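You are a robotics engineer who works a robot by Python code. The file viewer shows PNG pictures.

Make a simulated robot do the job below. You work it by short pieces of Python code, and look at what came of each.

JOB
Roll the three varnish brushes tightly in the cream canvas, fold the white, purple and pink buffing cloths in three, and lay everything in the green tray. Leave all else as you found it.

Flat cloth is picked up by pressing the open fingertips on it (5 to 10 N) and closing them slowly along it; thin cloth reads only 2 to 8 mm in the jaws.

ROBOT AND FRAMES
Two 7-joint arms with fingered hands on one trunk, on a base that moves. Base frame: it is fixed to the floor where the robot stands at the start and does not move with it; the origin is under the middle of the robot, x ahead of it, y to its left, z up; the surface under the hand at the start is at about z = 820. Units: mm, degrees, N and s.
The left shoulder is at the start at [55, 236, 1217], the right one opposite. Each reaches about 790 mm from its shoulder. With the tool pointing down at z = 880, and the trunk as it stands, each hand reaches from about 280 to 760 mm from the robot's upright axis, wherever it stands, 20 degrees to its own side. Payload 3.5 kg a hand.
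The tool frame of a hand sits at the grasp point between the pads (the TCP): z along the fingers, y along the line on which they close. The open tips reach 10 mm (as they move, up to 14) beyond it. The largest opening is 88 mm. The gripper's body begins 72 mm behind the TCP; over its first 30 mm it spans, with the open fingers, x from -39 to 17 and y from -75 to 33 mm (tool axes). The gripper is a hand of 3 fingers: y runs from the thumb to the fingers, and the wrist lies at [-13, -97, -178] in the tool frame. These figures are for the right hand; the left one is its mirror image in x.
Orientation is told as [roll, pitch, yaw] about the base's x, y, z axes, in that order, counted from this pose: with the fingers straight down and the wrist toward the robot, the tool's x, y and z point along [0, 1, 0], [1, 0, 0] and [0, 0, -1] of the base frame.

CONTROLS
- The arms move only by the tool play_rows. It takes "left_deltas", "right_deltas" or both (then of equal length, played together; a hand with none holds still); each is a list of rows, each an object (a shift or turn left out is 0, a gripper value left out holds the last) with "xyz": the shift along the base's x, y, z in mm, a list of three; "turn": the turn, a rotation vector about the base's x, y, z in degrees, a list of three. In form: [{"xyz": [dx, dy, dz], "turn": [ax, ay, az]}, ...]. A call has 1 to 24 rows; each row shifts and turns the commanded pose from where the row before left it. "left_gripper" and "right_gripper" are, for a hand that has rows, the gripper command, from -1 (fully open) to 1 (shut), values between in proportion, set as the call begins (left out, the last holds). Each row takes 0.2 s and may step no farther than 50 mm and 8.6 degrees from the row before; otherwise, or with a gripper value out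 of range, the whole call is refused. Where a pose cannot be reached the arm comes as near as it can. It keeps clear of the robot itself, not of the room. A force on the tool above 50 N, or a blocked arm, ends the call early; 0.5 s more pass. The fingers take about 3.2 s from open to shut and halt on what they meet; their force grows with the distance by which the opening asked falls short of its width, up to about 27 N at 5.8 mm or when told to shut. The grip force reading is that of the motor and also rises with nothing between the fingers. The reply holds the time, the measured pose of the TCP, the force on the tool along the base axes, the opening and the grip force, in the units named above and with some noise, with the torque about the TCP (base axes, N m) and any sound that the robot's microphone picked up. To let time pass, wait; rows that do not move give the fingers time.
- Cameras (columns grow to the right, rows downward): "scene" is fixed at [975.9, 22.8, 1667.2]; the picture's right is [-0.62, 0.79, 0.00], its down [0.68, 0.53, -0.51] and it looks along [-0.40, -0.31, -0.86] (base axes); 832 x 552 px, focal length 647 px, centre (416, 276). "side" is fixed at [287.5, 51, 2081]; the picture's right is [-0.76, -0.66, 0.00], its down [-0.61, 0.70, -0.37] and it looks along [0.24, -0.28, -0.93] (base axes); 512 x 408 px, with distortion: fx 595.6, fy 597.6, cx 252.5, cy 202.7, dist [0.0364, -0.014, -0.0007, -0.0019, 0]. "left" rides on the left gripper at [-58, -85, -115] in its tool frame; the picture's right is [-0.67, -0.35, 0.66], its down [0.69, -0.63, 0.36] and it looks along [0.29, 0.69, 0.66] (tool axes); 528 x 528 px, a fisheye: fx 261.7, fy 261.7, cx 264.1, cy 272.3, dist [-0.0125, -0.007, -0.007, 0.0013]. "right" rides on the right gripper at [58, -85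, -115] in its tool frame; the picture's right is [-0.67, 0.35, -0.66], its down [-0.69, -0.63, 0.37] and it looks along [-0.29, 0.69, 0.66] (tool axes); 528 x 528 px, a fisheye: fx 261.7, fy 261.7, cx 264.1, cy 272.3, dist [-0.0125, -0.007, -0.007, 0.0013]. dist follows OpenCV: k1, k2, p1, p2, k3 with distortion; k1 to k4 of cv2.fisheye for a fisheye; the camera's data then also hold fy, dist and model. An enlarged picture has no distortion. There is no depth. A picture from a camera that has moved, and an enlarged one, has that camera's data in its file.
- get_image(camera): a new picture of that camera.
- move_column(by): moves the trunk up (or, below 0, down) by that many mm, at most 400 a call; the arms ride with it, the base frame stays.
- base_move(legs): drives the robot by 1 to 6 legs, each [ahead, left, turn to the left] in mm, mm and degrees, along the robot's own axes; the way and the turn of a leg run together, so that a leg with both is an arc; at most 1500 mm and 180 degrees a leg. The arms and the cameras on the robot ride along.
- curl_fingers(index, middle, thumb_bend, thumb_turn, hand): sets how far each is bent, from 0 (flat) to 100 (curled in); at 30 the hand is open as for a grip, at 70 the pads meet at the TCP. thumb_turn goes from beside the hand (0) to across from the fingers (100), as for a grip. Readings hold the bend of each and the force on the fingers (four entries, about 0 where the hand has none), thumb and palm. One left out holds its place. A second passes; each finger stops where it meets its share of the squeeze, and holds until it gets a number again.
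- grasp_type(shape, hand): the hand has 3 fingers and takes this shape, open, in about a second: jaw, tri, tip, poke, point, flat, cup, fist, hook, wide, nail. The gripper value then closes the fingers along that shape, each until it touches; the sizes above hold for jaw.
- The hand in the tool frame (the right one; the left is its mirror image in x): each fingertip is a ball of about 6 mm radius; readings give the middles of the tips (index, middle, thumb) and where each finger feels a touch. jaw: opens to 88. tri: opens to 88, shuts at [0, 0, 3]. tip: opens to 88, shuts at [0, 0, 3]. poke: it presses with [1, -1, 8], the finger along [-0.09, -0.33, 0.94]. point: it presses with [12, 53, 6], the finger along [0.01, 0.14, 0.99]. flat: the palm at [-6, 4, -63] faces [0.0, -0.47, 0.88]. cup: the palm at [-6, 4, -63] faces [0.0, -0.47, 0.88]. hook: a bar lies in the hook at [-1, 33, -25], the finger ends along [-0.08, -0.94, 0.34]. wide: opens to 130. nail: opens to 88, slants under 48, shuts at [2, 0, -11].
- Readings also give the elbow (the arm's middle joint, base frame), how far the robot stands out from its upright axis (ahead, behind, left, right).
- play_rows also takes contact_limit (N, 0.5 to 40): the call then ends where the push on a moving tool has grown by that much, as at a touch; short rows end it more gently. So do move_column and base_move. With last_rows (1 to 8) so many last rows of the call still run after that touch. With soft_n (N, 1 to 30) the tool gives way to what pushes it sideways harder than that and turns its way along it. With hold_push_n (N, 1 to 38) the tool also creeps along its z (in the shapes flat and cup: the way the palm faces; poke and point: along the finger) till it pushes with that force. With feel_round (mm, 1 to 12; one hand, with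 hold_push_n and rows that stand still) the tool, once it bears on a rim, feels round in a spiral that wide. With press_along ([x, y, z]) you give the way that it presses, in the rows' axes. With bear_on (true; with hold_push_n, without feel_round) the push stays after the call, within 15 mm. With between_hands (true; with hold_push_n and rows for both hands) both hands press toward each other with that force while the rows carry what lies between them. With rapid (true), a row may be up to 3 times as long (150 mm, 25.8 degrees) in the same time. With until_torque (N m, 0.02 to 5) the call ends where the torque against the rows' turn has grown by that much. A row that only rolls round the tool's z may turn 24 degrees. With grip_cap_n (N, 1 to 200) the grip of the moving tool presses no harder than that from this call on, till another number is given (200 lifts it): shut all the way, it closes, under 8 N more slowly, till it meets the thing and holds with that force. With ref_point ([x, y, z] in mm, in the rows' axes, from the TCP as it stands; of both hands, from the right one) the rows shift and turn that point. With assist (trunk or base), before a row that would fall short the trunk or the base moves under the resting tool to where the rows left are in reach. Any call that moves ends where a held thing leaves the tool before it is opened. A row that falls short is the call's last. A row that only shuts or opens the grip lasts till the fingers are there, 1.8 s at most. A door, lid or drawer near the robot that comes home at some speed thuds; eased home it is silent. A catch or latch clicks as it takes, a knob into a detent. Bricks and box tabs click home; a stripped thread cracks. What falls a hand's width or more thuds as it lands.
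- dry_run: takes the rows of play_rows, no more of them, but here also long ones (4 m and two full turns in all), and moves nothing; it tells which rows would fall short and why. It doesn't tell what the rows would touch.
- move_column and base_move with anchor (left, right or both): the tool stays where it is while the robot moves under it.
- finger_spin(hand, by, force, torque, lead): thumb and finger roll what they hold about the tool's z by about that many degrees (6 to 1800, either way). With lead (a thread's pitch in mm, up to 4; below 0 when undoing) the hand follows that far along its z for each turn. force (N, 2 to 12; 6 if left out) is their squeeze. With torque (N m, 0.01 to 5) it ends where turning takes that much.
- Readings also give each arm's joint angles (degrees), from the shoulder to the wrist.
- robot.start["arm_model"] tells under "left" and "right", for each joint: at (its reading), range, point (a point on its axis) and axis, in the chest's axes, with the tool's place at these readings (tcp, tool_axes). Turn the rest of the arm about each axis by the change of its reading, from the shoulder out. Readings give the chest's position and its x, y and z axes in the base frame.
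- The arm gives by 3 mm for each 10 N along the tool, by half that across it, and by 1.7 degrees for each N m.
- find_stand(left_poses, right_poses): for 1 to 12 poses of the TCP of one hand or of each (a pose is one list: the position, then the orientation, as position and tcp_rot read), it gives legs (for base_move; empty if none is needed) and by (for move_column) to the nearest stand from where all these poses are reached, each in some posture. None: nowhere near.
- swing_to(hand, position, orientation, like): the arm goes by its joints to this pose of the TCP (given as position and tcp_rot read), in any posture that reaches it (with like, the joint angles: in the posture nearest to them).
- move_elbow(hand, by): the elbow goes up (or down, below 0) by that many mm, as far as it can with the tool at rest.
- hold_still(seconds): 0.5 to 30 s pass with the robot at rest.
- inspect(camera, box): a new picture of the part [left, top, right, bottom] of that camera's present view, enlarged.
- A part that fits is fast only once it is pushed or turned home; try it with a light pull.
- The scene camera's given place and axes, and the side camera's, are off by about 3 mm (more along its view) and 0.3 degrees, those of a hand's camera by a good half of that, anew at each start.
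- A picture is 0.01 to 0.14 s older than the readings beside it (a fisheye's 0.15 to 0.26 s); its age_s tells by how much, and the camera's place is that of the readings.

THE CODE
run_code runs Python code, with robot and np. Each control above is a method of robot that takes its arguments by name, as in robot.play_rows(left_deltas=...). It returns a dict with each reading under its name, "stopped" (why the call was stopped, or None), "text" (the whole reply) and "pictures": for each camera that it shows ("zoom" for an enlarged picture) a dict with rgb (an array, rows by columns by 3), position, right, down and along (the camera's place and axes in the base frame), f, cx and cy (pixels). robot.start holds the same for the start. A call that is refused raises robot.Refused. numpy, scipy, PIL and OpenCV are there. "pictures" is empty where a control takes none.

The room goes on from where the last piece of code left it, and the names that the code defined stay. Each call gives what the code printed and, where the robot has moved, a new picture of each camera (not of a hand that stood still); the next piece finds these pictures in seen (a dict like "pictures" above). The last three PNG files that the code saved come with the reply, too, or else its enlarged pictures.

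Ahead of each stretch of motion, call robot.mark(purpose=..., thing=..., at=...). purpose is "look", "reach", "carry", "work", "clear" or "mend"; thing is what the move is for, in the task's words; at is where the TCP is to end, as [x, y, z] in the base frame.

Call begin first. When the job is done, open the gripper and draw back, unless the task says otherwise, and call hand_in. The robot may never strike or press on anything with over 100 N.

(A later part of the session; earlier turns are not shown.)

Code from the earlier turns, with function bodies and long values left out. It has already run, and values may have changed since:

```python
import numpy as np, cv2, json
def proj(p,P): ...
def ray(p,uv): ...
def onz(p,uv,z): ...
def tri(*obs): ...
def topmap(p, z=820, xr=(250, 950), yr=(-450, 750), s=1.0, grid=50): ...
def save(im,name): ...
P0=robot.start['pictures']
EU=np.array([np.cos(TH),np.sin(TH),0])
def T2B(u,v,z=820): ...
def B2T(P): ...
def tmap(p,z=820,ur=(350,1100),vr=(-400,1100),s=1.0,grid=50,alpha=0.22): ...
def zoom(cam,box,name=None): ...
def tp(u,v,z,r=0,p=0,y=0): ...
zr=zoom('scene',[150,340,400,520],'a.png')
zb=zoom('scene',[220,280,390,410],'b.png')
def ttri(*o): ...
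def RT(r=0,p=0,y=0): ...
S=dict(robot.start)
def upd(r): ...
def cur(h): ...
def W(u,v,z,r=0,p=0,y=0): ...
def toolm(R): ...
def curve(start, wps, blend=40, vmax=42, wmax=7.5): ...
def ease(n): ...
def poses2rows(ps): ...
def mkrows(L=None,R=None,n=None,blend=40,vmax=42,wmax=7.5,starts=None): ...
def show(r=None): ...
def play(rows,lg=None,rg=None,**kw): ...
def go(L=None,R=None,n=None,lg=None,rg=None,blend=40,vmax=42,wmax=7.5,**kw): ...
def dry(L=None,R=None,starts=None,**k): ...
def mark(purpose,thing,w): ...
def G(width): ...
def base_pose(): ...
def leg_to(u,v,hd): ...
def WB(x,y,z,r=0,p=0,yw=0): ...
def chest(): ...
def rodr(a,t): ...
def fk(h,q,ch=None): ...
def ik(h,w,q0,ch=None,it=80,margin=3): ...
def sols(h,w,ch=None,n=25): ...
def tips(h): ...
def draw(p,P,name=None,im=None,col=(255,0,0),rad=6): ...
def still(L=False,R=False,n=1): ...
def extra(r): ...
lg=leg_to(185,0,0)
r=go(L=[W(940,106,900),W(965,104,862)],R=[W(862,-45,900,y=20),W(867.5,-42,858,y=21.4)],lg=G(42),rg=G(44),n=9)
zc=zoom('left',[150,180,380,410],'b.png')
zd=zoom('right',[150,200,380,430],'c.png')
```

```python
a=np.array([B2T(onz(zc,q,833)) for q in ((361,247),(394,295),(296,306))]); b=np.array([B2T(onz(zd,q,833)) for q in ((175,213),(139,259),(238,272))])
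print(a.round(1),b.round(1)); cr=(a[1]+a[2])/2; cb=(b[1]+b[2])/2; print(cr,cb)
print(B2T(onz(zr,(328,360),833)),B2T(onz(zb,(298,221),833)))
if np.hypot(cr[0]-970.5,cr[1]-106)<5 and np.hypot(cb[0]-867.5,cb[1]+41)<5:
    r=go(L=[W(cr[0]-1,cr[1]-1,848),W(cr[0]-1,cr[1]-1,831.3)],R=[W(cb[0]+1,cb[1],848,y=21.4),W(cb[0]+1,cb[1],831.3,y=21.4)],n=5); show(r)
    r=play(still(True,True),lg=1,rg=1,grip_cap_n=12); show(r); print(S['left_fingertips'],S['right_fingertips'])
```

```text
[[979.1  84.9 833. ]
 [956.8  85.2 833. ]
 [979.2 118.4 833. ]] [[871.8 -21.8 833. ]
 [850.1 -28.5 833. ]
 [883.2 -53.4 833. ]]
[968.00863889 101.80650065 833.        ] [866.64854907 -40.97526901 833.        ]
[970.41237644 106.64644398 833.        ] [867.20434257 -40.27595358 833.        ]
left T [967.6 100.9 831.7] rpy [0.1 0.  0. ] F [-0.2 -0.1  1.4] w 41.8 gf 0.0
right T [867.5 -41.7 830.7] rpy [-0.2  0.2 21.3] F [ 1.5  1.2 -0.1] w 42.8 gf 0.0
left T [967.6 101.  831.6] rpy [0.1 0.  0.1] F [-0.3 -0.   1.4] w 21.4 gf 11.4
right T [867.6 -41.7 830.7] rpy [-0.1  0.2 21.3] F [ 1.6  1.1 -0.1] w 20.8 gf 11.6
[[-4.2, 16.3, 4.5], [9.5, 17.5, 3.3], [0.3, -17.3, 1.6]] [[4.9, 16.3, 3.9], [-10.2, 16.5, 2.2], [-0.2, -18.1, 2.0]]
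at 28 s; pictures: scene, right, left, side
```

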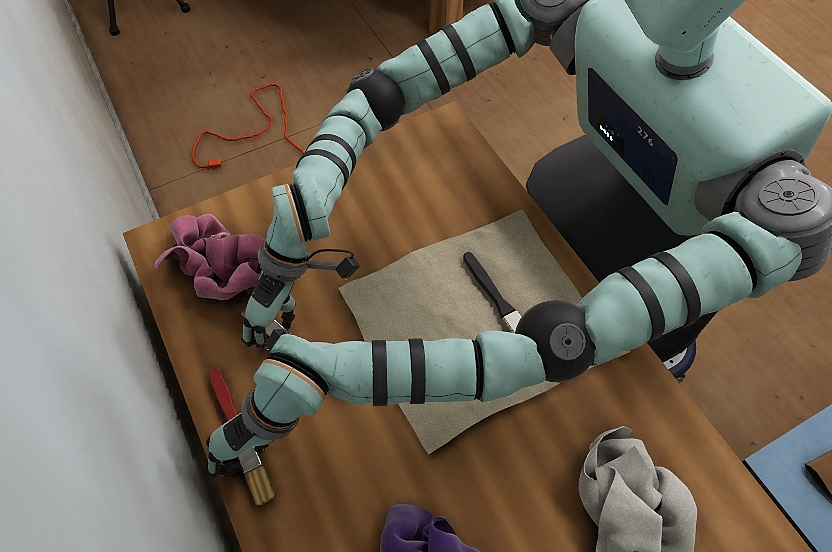

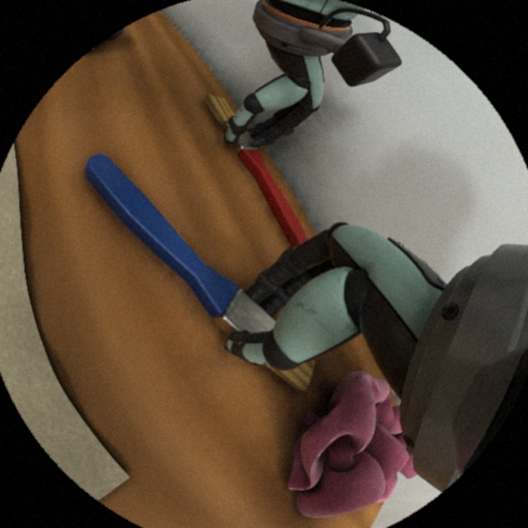

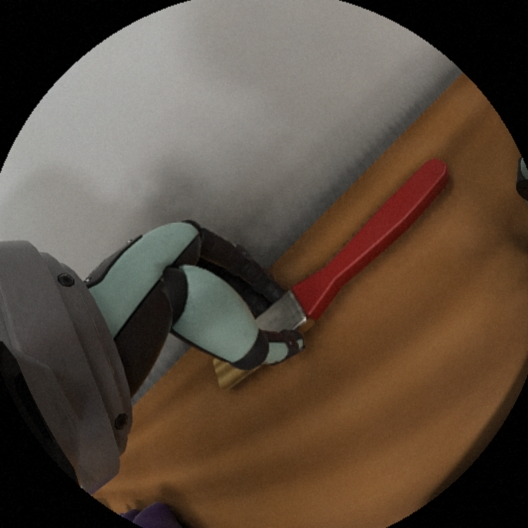

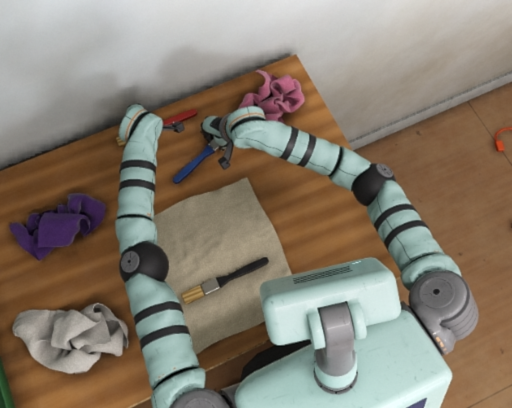

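```python
mark('carry','blue and red varnish brushes',W(561,33,845))
r=go(L=[W(962,102,885),W(780,230,940)],R=[W(866,-41,885,y=21.4),W(700,-40,895)],blend=30); show(r)
r=upd(robot.base_move(legs=[leg_to(40,72,0)])); print(extra(r),base_pose()); show(r)
za=zoom('scene',[400,220,660,392],'a.png')
zd=zoom('right',[40,100,400,460]); 
save(np.vstack([tmap(zd,z=833.5,ur=(490,630),vr=(-70,220),s=3,grid=10),tmap(za,z=833.5,ur=(490,630),vr=(-70,220),s=3,grid=10)]),'b.png')
```

```text
left T [780.  230.  940.1] rpy [ 0.  -0.1  0.1] F [ 2.  -1.2 -0.1] w 20.2 gf 11.7
right T [700.  -39.3 894.7] rpy [-0.3  0.   0.2] F [1.  2.5 0.2] w 20.2 gf 12.2
[] (np.float64(37.2833183365335), np.float64(73.22980386302221), np.float64(-0.3000000000000007))
left T [638.  303.2 939.7] rpy [ 0.  -0.1  0.2] F [ 1.8 -0.7  0.7] w 20.2 gf 12.2
right T [558.8  33.6 894.5] rpy [-0.3  0.   0.3] F [ 1.8 -1.5 -0.1] w 20.2 gf 11.7
at 33 s; pictures: scene, right, left, side, a.png, b.png
```

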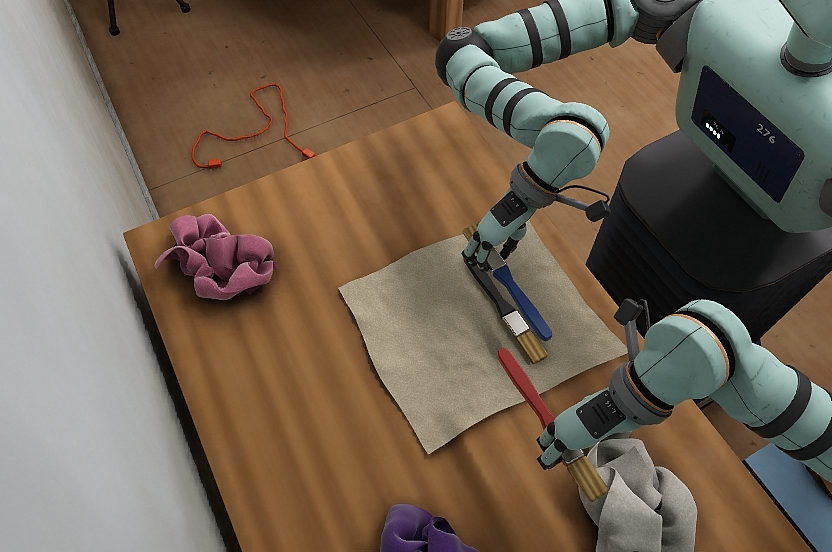

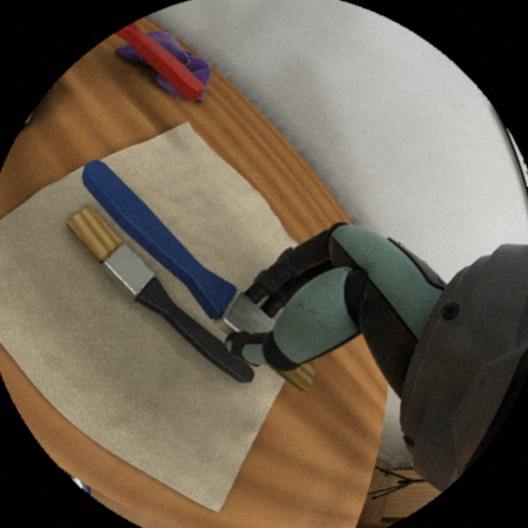

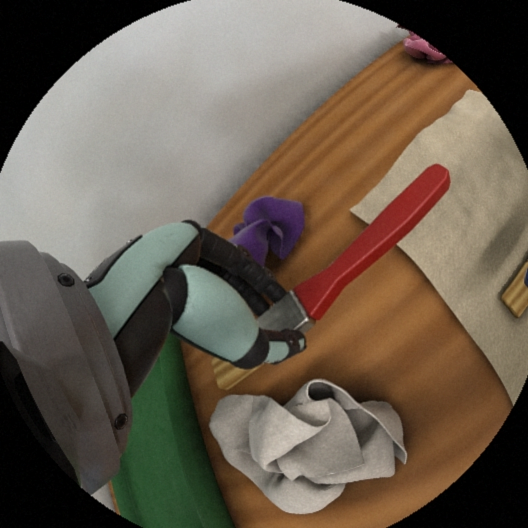

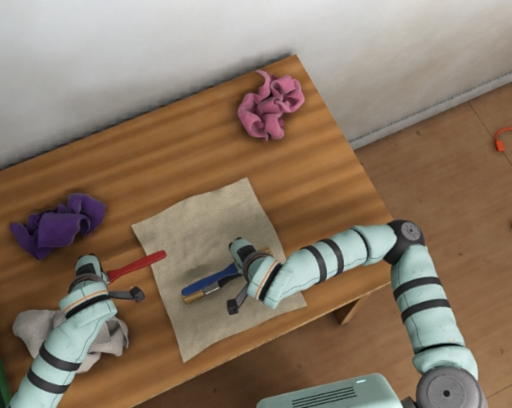

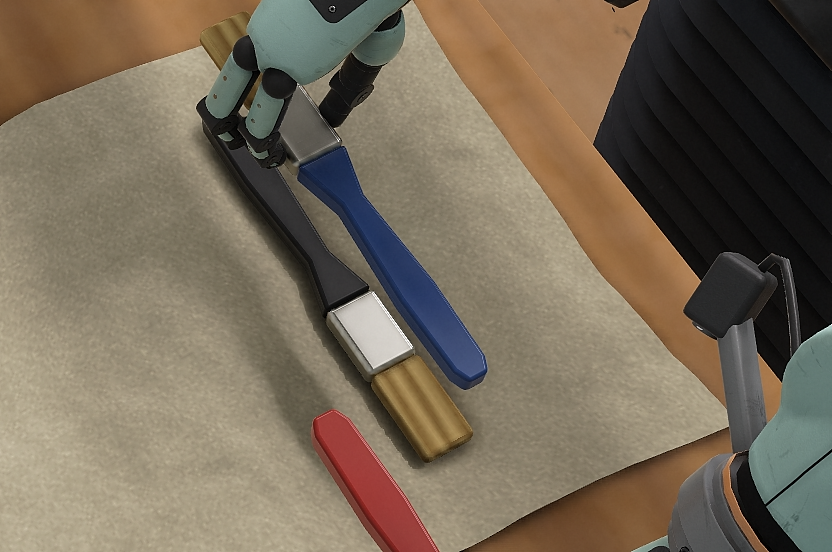

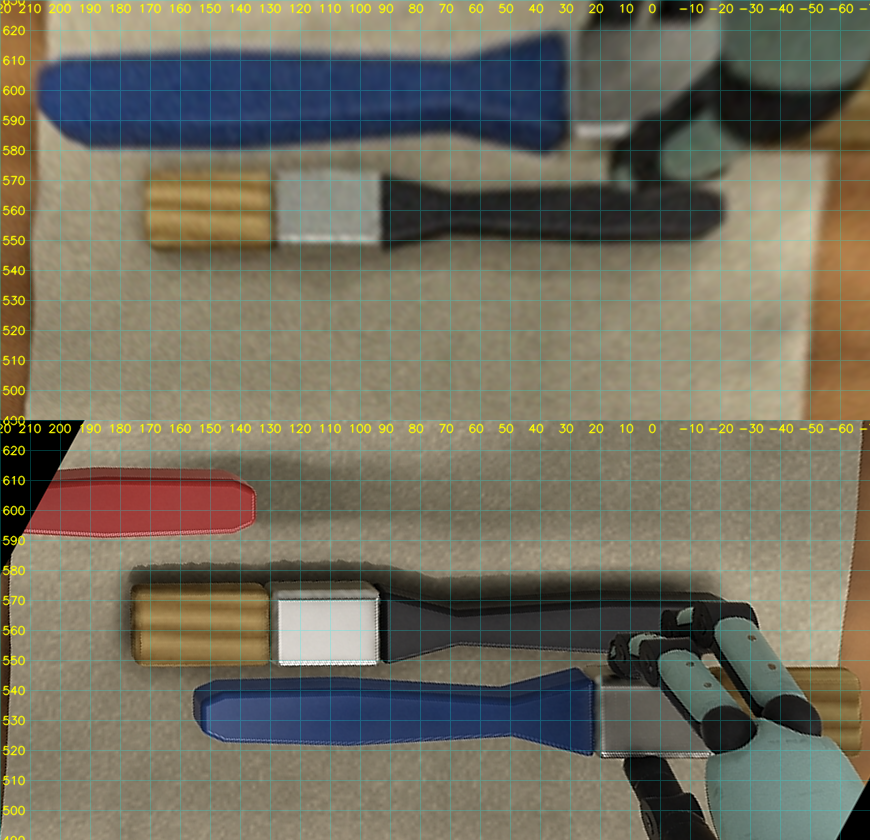

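```python
mark('carry','blue varnish brush',W(561.8,35,844.5))
r=go(R=[W(561.8,35,855)],n=3)
r=go(R=[W(561.8,35,844.5)],n=4,contact_limit=5); show(r)
mark('clear','blue varnish brush',W(480,-60,900))
r=play(still(R=True),rg=G(42))
mark('carry','red varnish brush',W(561.5,109,856))
r=go(R=[W(561.8,35,890),W(520,-110,915)],L=[W(620,270,935),W(561,109,885)],blend=25,n=9); show(r)
za=zoom('scene',[400,220,660,392],'a.png')
zd=zoom('left',[130,100,490,460]); 
save(np.vstack([tmap(zd,z=846,ur=(490,630),vr=(-70,220),s=3,grid=10),tmap(za,z=846,ur=(490,630),vr=(-70,220),s=3,grid=10)]),'b.png')
```

```text
left T [637.8 303.  940.1] rpy [ 0.  -0.1  0.2] F [ 0.4 -0.8 -0.3] w 20.2 gf 12.0
right T [561.5  35.2 844.2] rpy [0.  0.  0.2] F [ 2.   0.5 -0.7] w 20.2 gf 11.6
left T [560.8 109.3 884.5] rpy [-0.1 -0.1  0.2] F [ 0.6 -0.2  0.4] w 20.8 gf 12.4
right T [ 519.5 -111.   915.2] rpy [ 0.   0.  -0.2] F [ 3.8  0.9 -0.6] w 41.2 gf 0.2
at 39 s; pictures: scene, right, left, side, a.png, b.png
```

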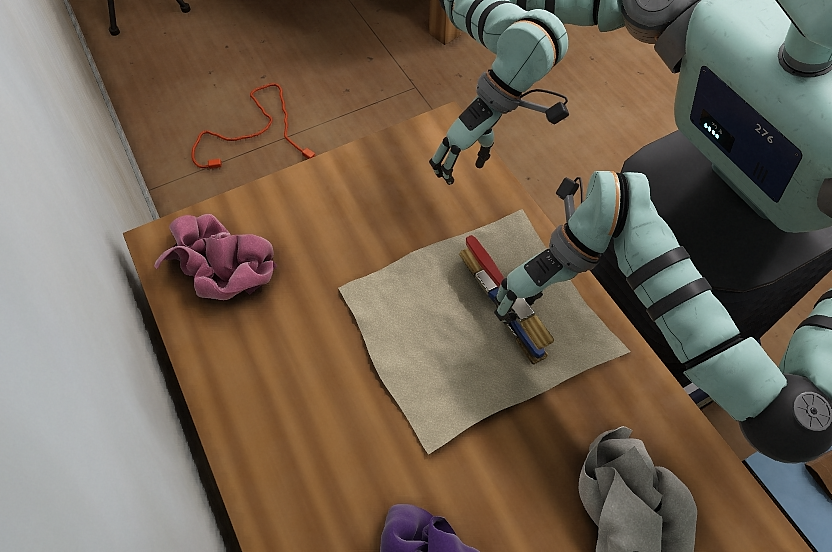

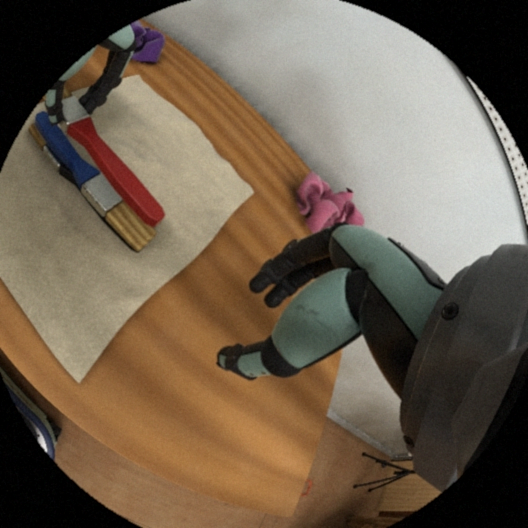

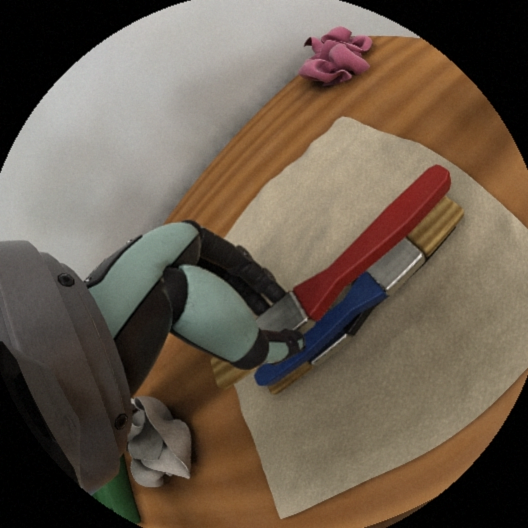

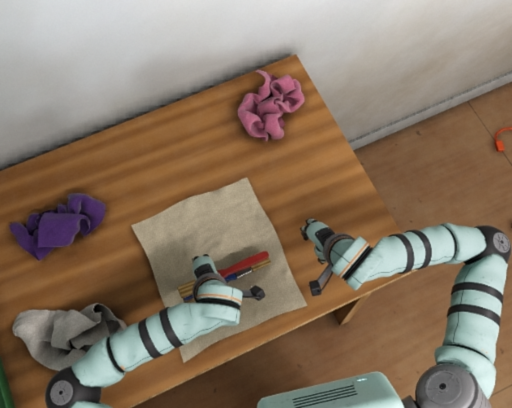

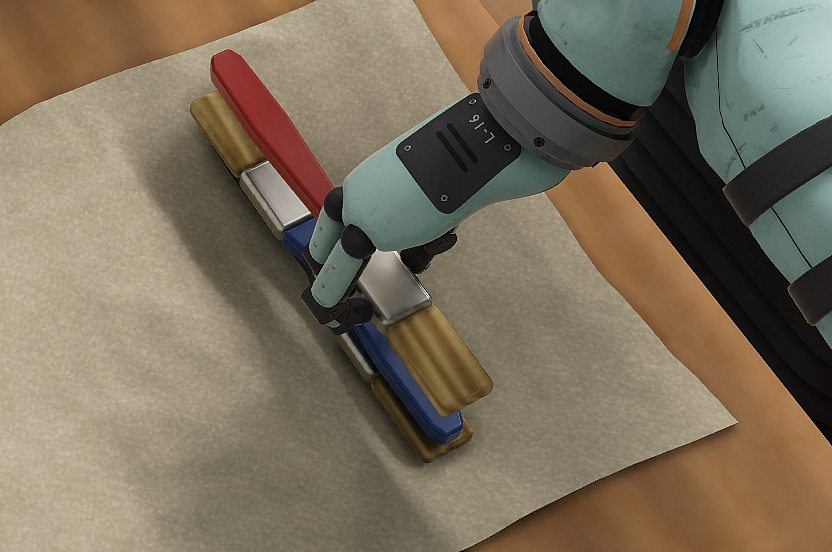

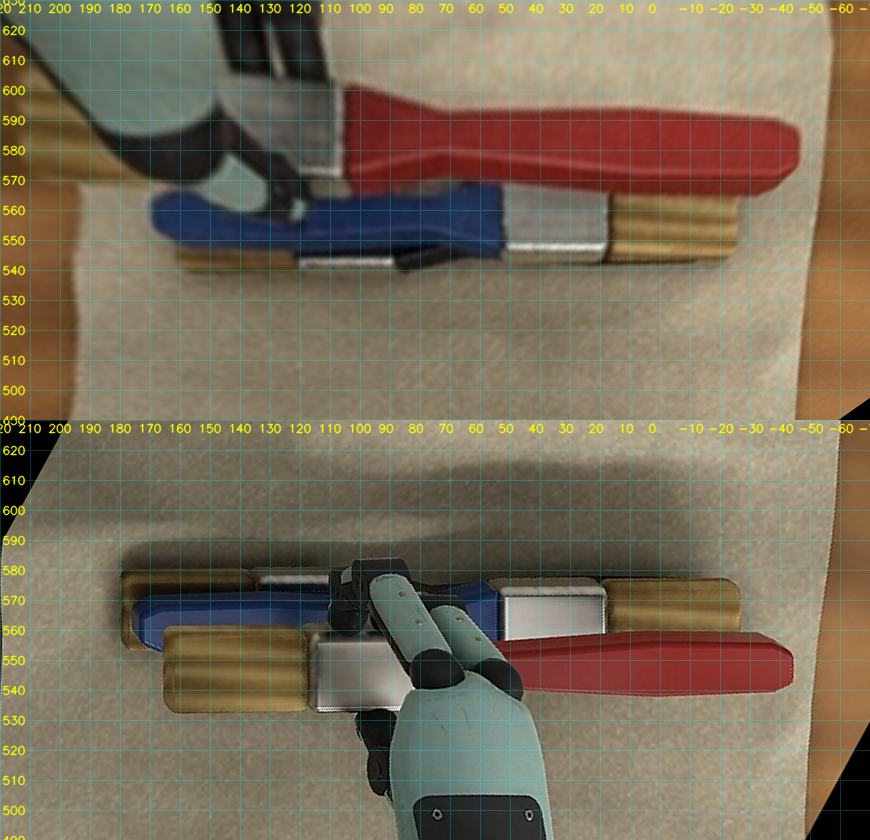

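```python
mark('carry','red varnish brush',W(560.7,109,855.5))
r=go(L=[W(560.7,109,866,y=-0.8)],n=3)
r=go(L=[W(560.7,109,855.3,y=-0.8)],n=4,contact_limit=5); show(r)
r=play(still(L=True),lg=G(42))
mark('reach','cream canvas',W(467,168,833))
r=go(L=[W(560.7,109,890),W(468,168,895),W(468,168,865)],R=[W(468,-24,900),W(466,-24,865)],blend=22,n=9); show(r)
za=zoom('scene',[400,190,680,376],'a.png')
save(tmap(za,z=825,ur=(400,620),vr=(-90,240),s=3,grid=10),'b.png')
```

```text
left T [560.5 109.5 856.7] rpy [ 0.   0.  -0.8] F [ 1.  -0.   1.7] w 21.0 gf 11.7
right T [ 519.4 -111.   915.3] rpy [ 0.   0.  -0.2] F [ 3.9  0.8 -0.6] w 41.2 gf 0.1
left T [467.9 167.7 864.6] rpy [ 0.   0.1 -0.3] F [-0.4 -0.1  1.1] w 41.2 gf 0.0
right T [466.8 -23.9 864.9] rpy [-0.1  0.   0.1] F [2.2 1.  0.3] w 41.2 gf 0.0
at 46 s; pictures: scene, right, left, side, a.png, b.png
```

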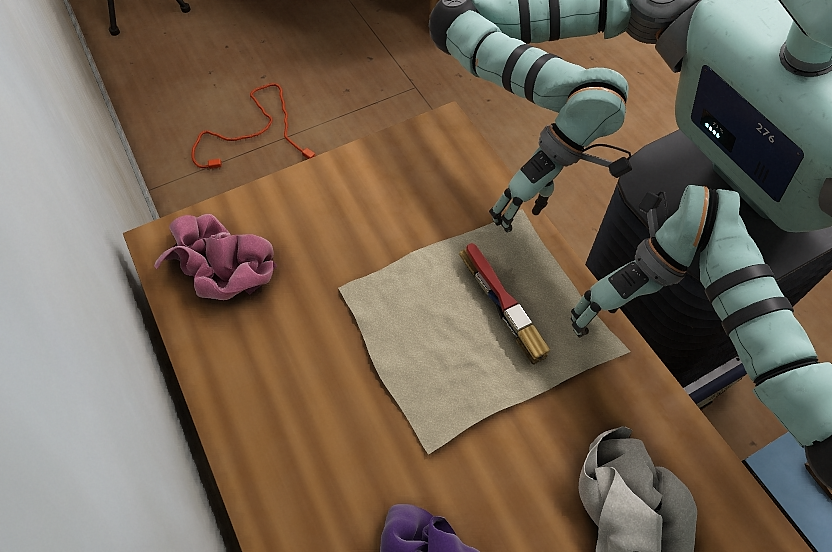

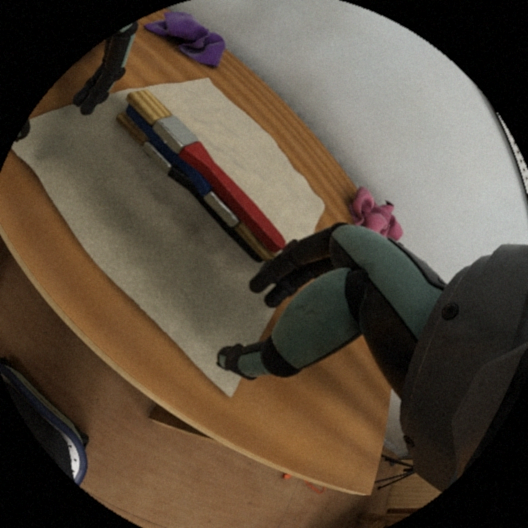

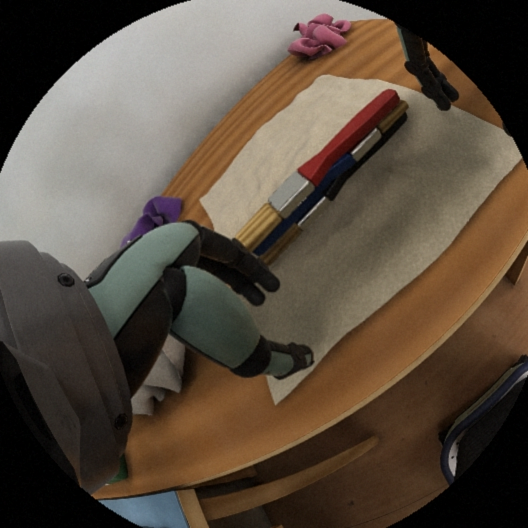

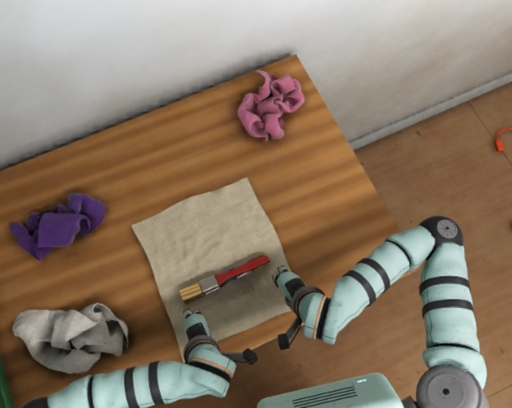

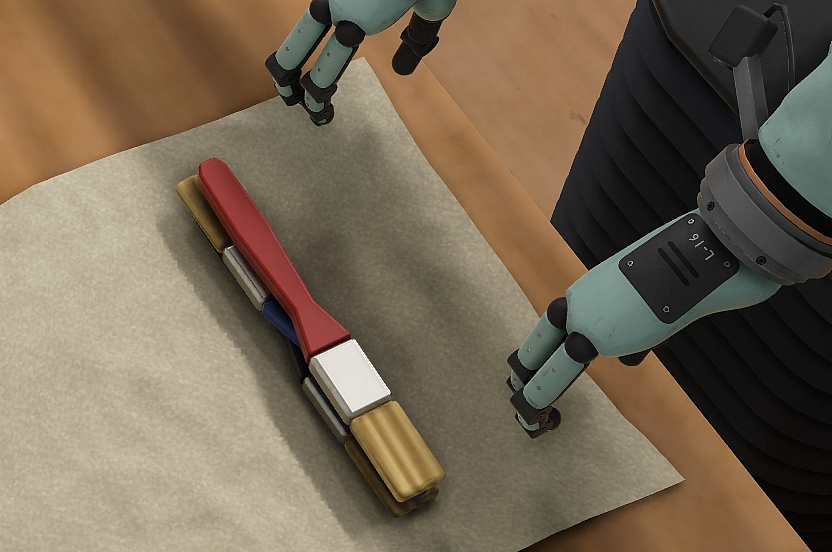

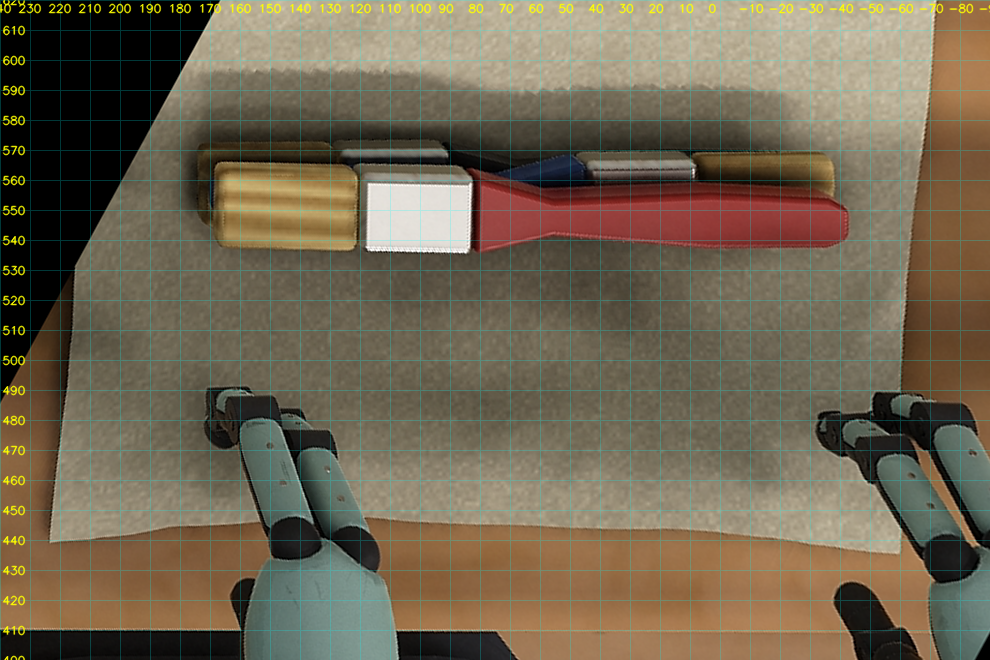

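```python
def flap(v,du=0): return [W(481+du,v,833),W(492+du,v,862,p=8),W(528,v,886,p=22),W(560,v,889,p=36),W(577,v,875,p=45),W(582,v,863,p=48)]
dry(L=flap(168),R=flap(-24))
r=go(L=[W(468.5,168,836)],R=[W(465.5,-24,836)],lg=G(31),rg=G(31),n=4,grip_cap_n=200); show(r)
r=play(still(True,True,4),hold_push_n=6); show(r); print(S['left_finger forces'],S['right_finger forces'],S['left_fingertips'],S['right_fingertips'])
def shift(d,n,tail=0): return [{'xyz':[float(x) for x in np.array(d)/n]} for _ in range(n)]+[{'xyz':[0,0,0]} for _ in range(tail)]
mark('work','cream canvas',W(480,168,833))
r=play({'left_deltas':shift(12*EU,6,3),'right_deltas':shift(12*EU,6,3)},lg=1,rg=1,hold_push_n=6); show(r); print(S['left_finger forces'],S['right_finger forces'],S['left_fingertips'],S['right_fingertips'])
za=zoom('scene',[400,190,680,376],'a.png'); zc=zoom('left',[190,220,370,400],'b.png'); zd=zoom('right',[160,220,340,400],'c.png')
```

```text
every row is in reach
left fingertips at the last pose, as now bent (base frame): [[613.0, -87.0, 840.0], [619.0, -75.0, 841.0], [581.0, -69.0, 881.0]]
right fingertips at the last pose, as now bent (base frame): [[541.0, -253.0, 841.0], [535.0, -268.0, 840.0], [505.0, -244.0, 881.0]]
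left T [468.7 167.6 835.7] rpy [-0.2 -0.3  0.2] F [0.8 1.2 0.9] w 31.1 gf 0.0
right T [465.6 -24.  835.7] rpy [-0.2  0.   0.1] F [1.7 0.9 0.6] w 31.3 gf 0.0
left T [468.5 167.6 832. ] rpy [-0.2 -0.2  0.2] F [0.2 0.8 0.6] w 31.1 gf 0.1
right T [465.4 -24.2 831.1] rpy [-0.2  0.   0.1] F [2.2 0.8 1.3] w 32.3 gf 0.1
[0.0, 0.0, 0.1, 0.1, 0.0, 0.1] [0.0, 0.0, 0.0, 0.0, 0.0, 0.0] [[-4.9, 20.8, 3.8], [9.0, 22.2, 3.3], [-0.3, -22.9, 3.1]] [[5.3, 21.2, 3.4], [-10.0, 22.1, 3.3], [0.1, -22.0, 1.8]]
left T [481.  167.6 829.4] rpy [-0.2 -0.3  0.2] F [-0.  -1.2  4.1] w 0.0 gf 27.0
right T [477.2 -24.2 828.7] rpy [-0.1  0.   0.1] F [ 3.  -0.4  1. ] w 0.0 gf 27.0
[0.1, 0.1, 0.0, 0.0, 0.1, 0.0] [0.0, 0.1, 0.1, 0.1, 0.1, 0.0] [[-4.4, -3.1, 1.7], [9.2, -1.3, 1.5], [1.3, -0.8, -0.1]] [[7.1, 1.0, 3.2], [-9.2, 0.3, 3.1], [0.3, -3.1, 1.3]]
at 51 s; pictures: scene, right, left, side, a.png, b.png, c.png
```

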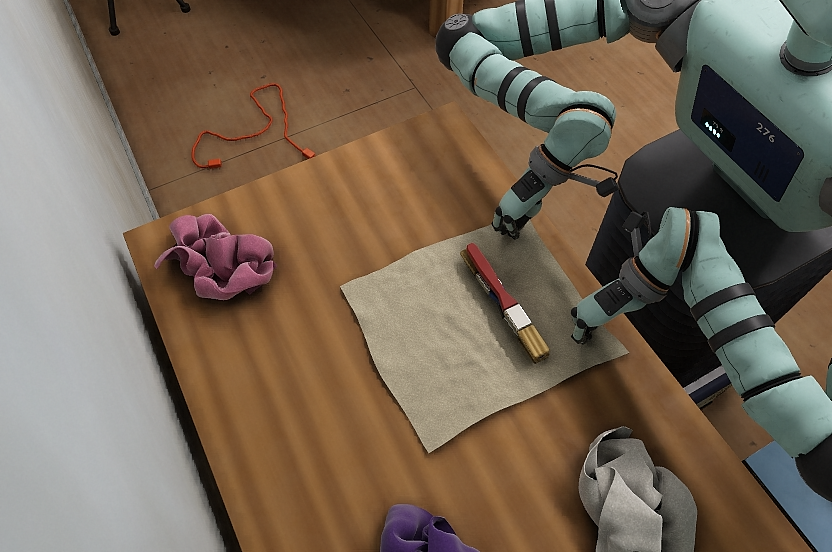

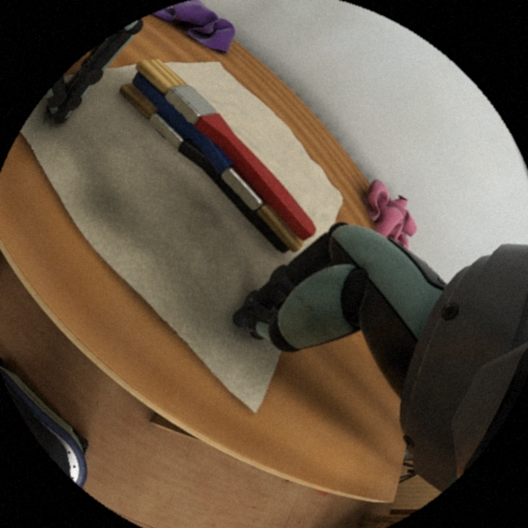

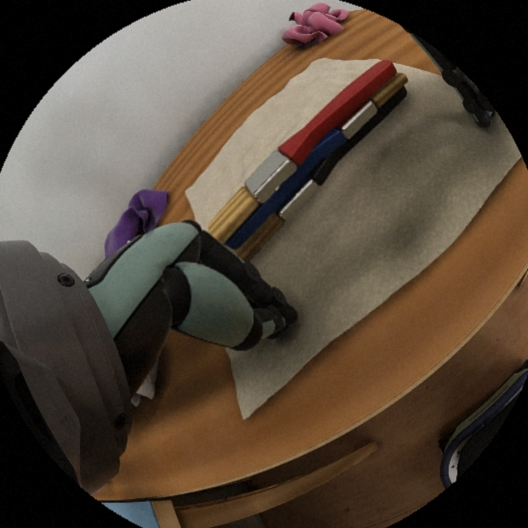

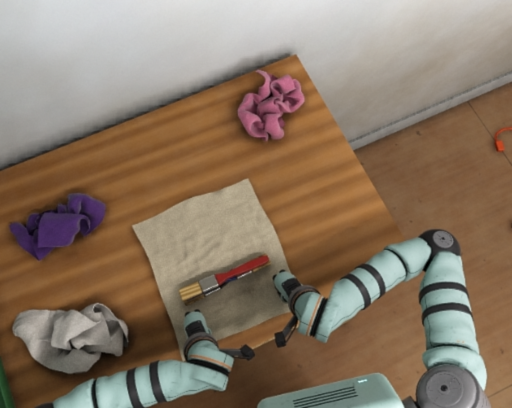

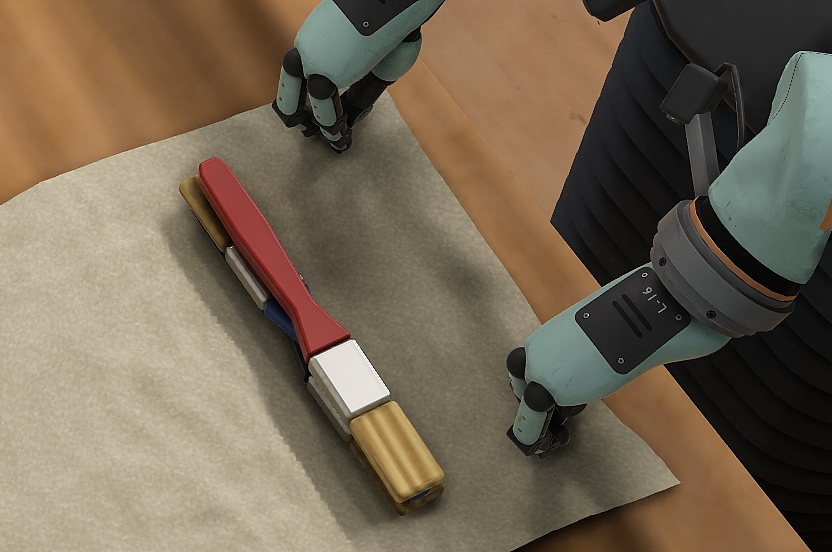

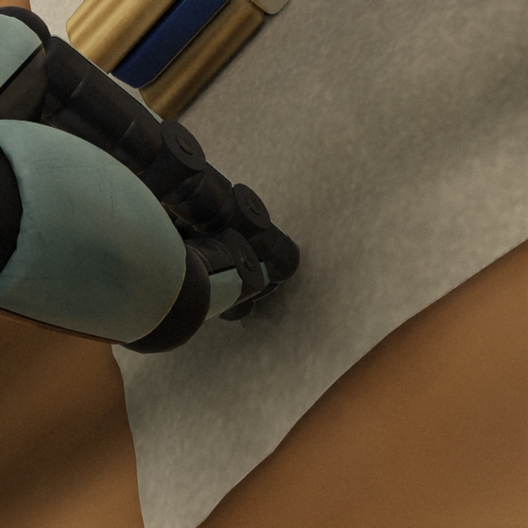

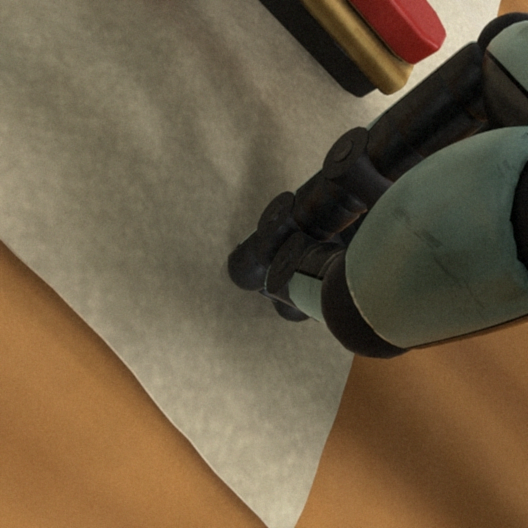

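```python
save(tmap(za,z=825,ur=(400,620),vr=(-90,240),s=3,grid=10),'b.png')
mark('mend','cream canvas',W(467,168,829))
r=go(L=[W(478,168,838)],R=[W(475,-24,838)],n=2)
r=go(L=[W(469,168,838)],R=[W(467,-24,838)],lg=G(36),rg=G(36),n=7)
r=go(L=[W(469,168,830)],R=[W(467,-24,830)],n=3); show(r)
r=play(still(True,True,8),hold_push_n=7); show(r); print(S['left_finger forces'],S['right_finger forces'],S['left_fingertips'],S['right_fingertips'])
zc=zoom('left',[190,220,370,400],'a.png'); zd=zoom('right',[160,220,340,400],'c.png')
```

```text
left T [469.3 167.6 830.9] rpy [-0.2 -0.3 -0.3] F [1.2 1.  4.2] w 35.3 gf 0.0
right T [467.1 -24.3 830.3] rpy [-0.1  0.2  0.1] F [ 3.9  0.9 -0.8] w 34.9 gf 0.1
left T [468.8 167.3 830.7] rpy [-0.3 -0.4 -0.4] F [ 1.2 -0.8  7.4] w 36.3 gf 0.0
right T [466.9 -24.5 829.4] rpy [-0.1  0.2  0.2] F [2.8 0.9 9.1] w 35.1 gf 0.1
[0.1, 0.1, 0.0, 0.1, 1.7, 0.0] [0.0, 0.1, 0.1, 0.1, 0.0, 0.1] [[-4.8, 25.1, 3.5], [8.3, 24.0, 3.0], [0.1, -25.4, 3.0]] [[5.2, 24.1, 3.8], [-9.1, 24.4, 2.7], [0.4, -23.4, 3.0]]
at 59 s; pictures: scene, right, left, side, b.png, a.png, c.png
```

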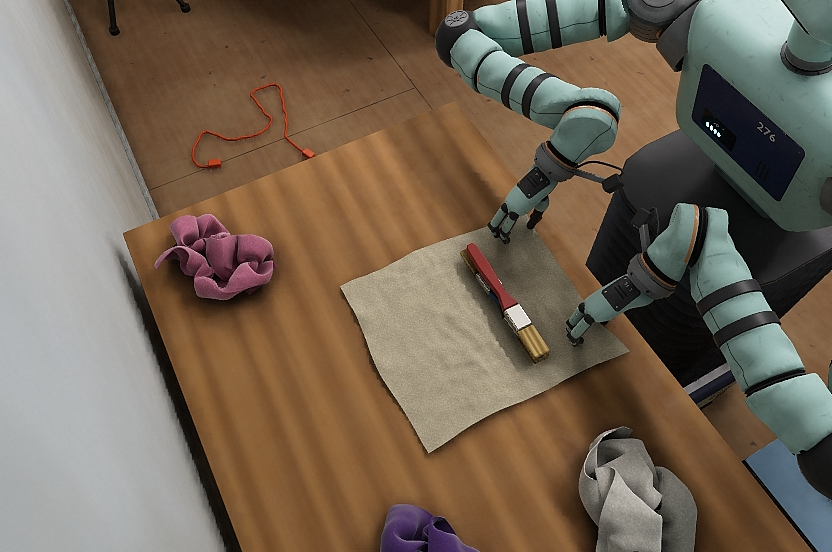

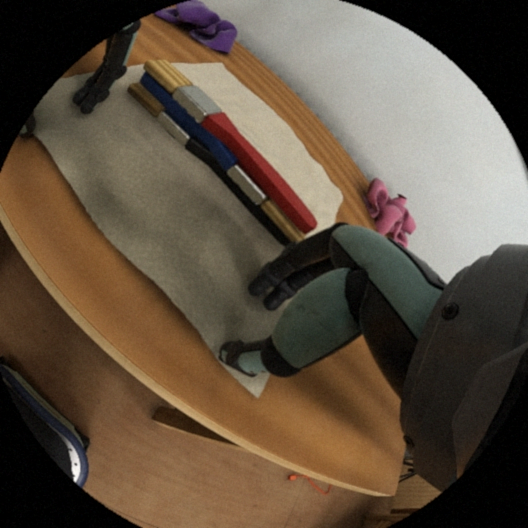

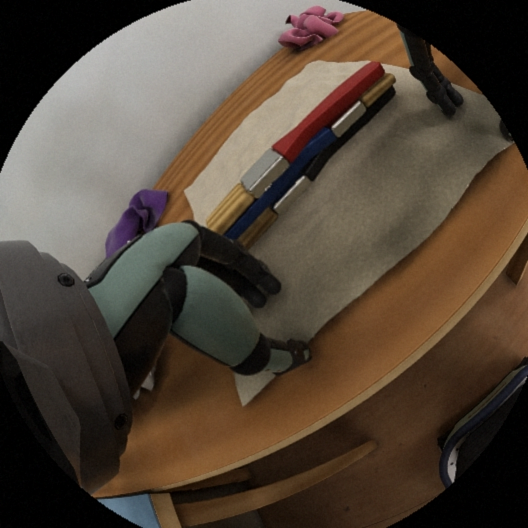

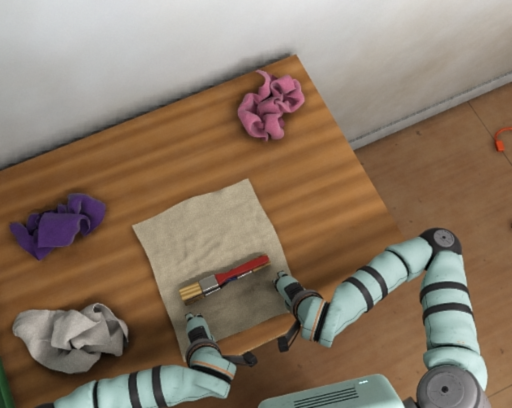

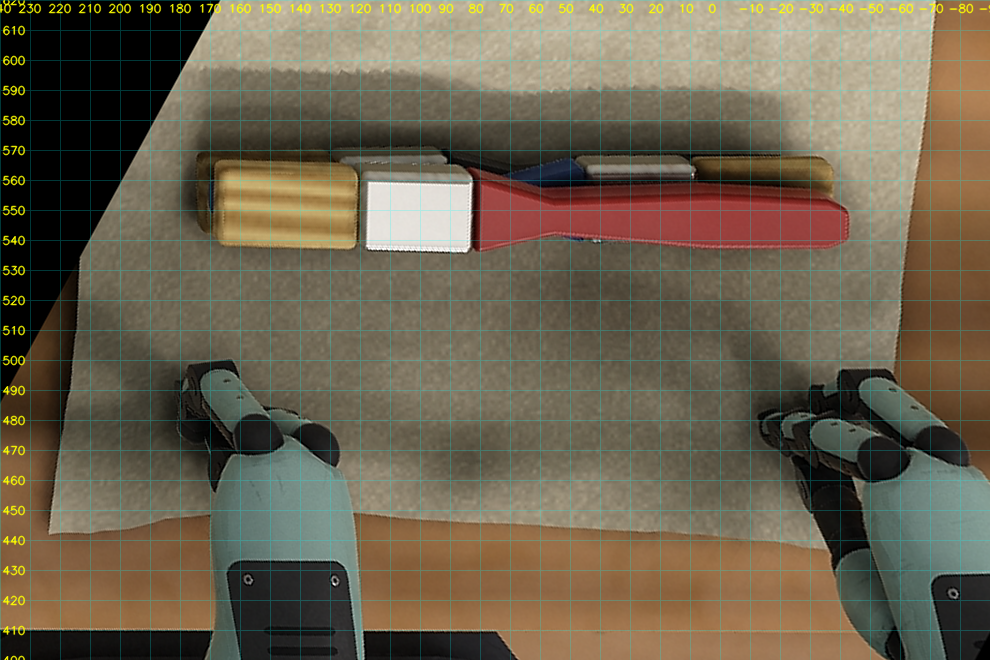

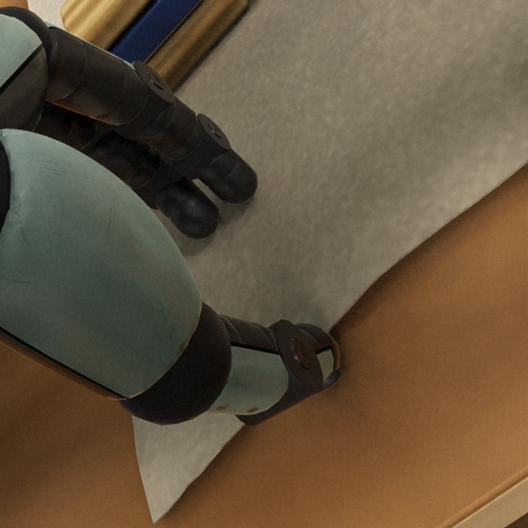

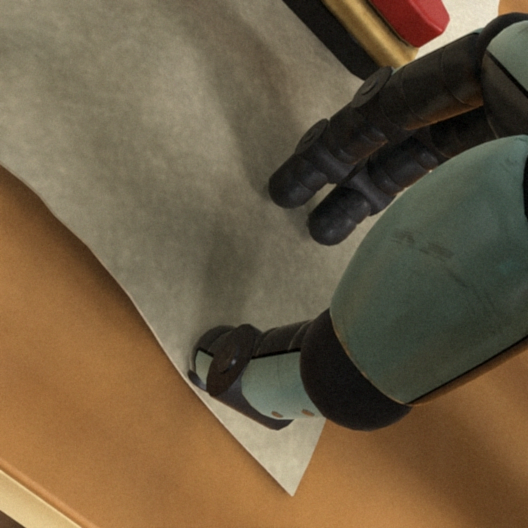

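```python
mark('work','cream canvas',W(485,168,830))
for w in (27,18):
    r=play({'left_deltas':shift(4.5*EU,2,2),'right_deltas':shift(4.5*EU,2,2)},lg=G(w),rg=G(w),hold_push_n=8); show(r); print(S['left_finger forces'],S['right_finger forces'])
zc=zoom('left',[190,220,370,400],'a.png'); zd=zoom('right',[160,220,340,400],'c.png')
```

```text
> stopped in row 4 (right hand): the held thing left the tool; the commanded pose is now the measured one
left T [472.4 167.8 829.4] rpy [-0.2 -0.2 -0.4] F [0.1 0.6 3.3] w 13.4 gf 14.6
right T [471.8 -24.  829.5] rpy [-0.1  0.   0.2] F [2.8 1.1 7.4] w 27.3 gf 0.1
STOPPED stopped in row 4 (right hand): the held thing left the tool; the commanded pose is now the measured one
[0.0, 0.1, 0.0, 0.0, 0.0, 0.0] [0.0, 0.0, 0.0, 0.0, 0.0, 0.0]
left T [476.8 167.8 830.5] rpy [-0.2 -0.5 -0.3] F [-0.6  0.6 10.3] w 19.1 gf 0.1
right T [475.5 -24.1 828.9] rpy [-0.1  0.3  0.2] F [-1.1  0.1  6.9] w 29.2 gf 0.0
[0.0, 0.1, 0.1, 0.0, 4.4, 0.0] [0.0, 0.0, 0.1, 0.1, 0.1, 0.1]
at 61 s; pictures: scene, right, left, side, a.png, c.png
```

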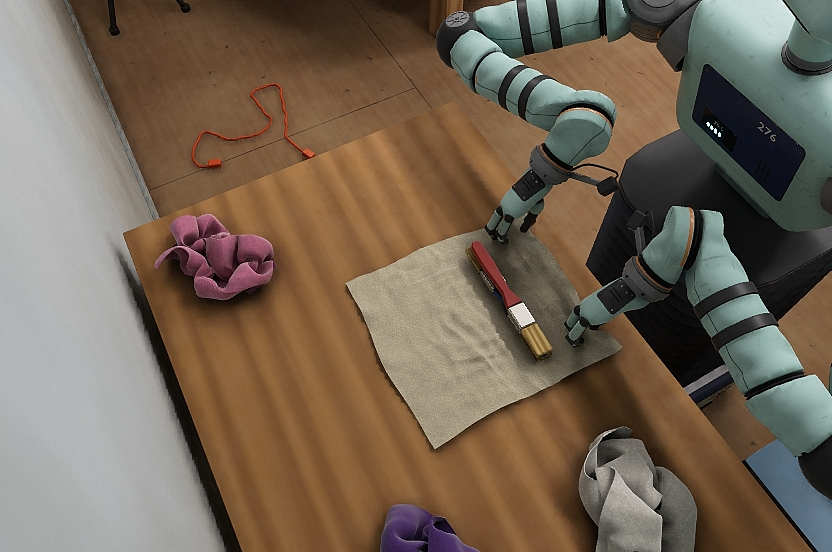

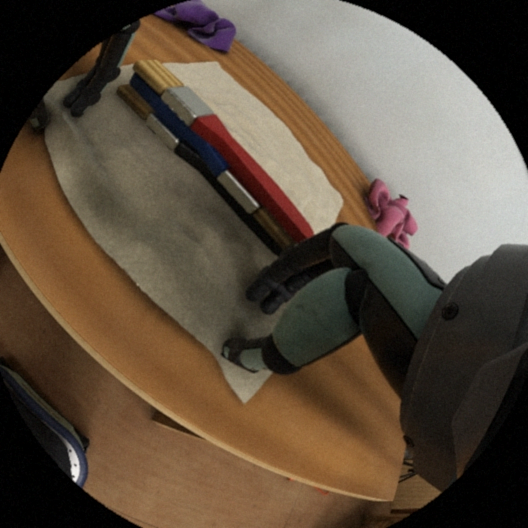

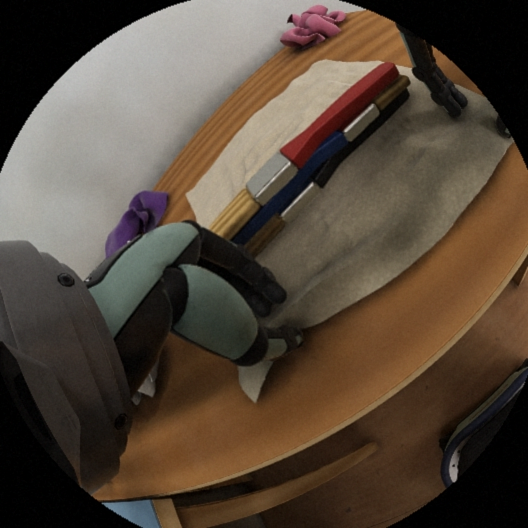

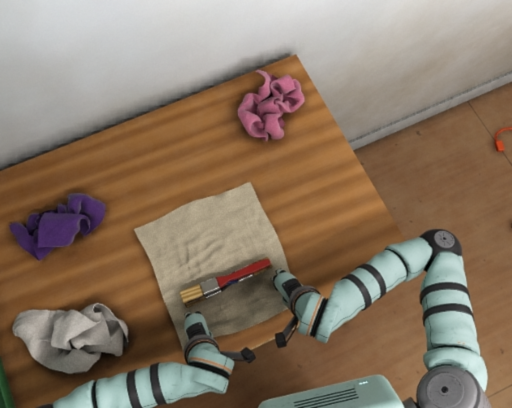

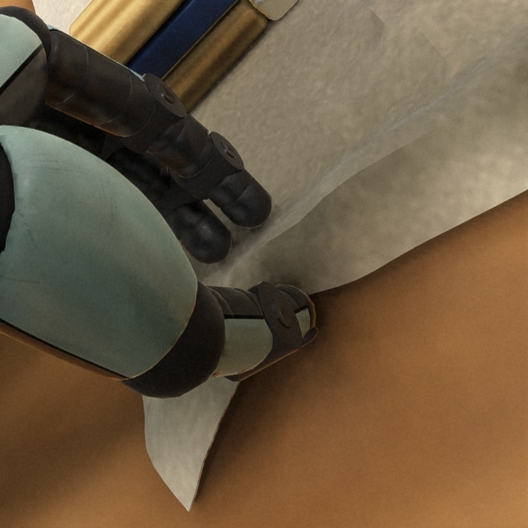

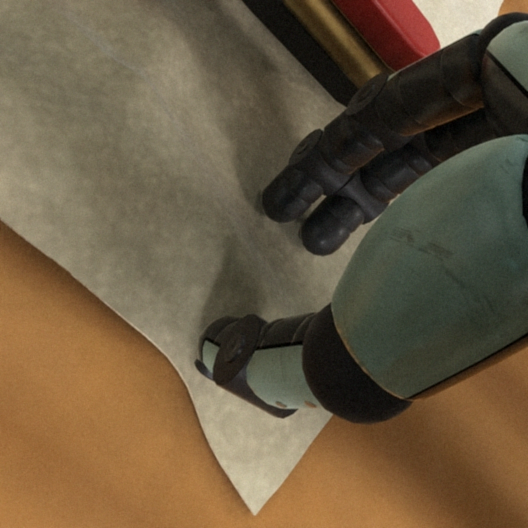

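```python
r=play({'left_deltas':shift(7*EU,4,4),'right_deltas':shift(11*EU,5,3)},lg=1,rg=1,hold_push_n=8); show(r); print(S['left_finger forces'],S['right_finger forces'],S['left_fingertips'],S['right_fingertips'])
zc=zoom('left',[190,220,370,400],'a.png'); zd=zoom('right',[160,220,340,400],'c.png'); za=zoom('scene',[400,190,680,376],'b.png')
```

```text
left T [484.  167.  831.3] rpy [-0.1 -0.4 -0.4] F [-0.3 -1.5  7.9] w 0.0 gf 26.8
right T [486.5 -23.9 829.4] rpy [0.  0.1 0.2] F [ 2.3 -0.6  7.7] w 25.2 gf 0.0
[0.0, 0.0, 0.0, 0.0, 0.0, 0.0] [0.0, 0.0, 0.0, 0.1, 0.0, 0.0] [[-5.8, 2.9, 3.1], [10.0, 0.6, 3.3], [1.1, -5.4, 3.3]] [[4.7, 18.8, 4.6], [-9.3, 18.7, 2.6], [-0.1, -20.0, 2.8]]
at 63 s; pictures: scene, right, left, side, a.png, c.png, b.png
```

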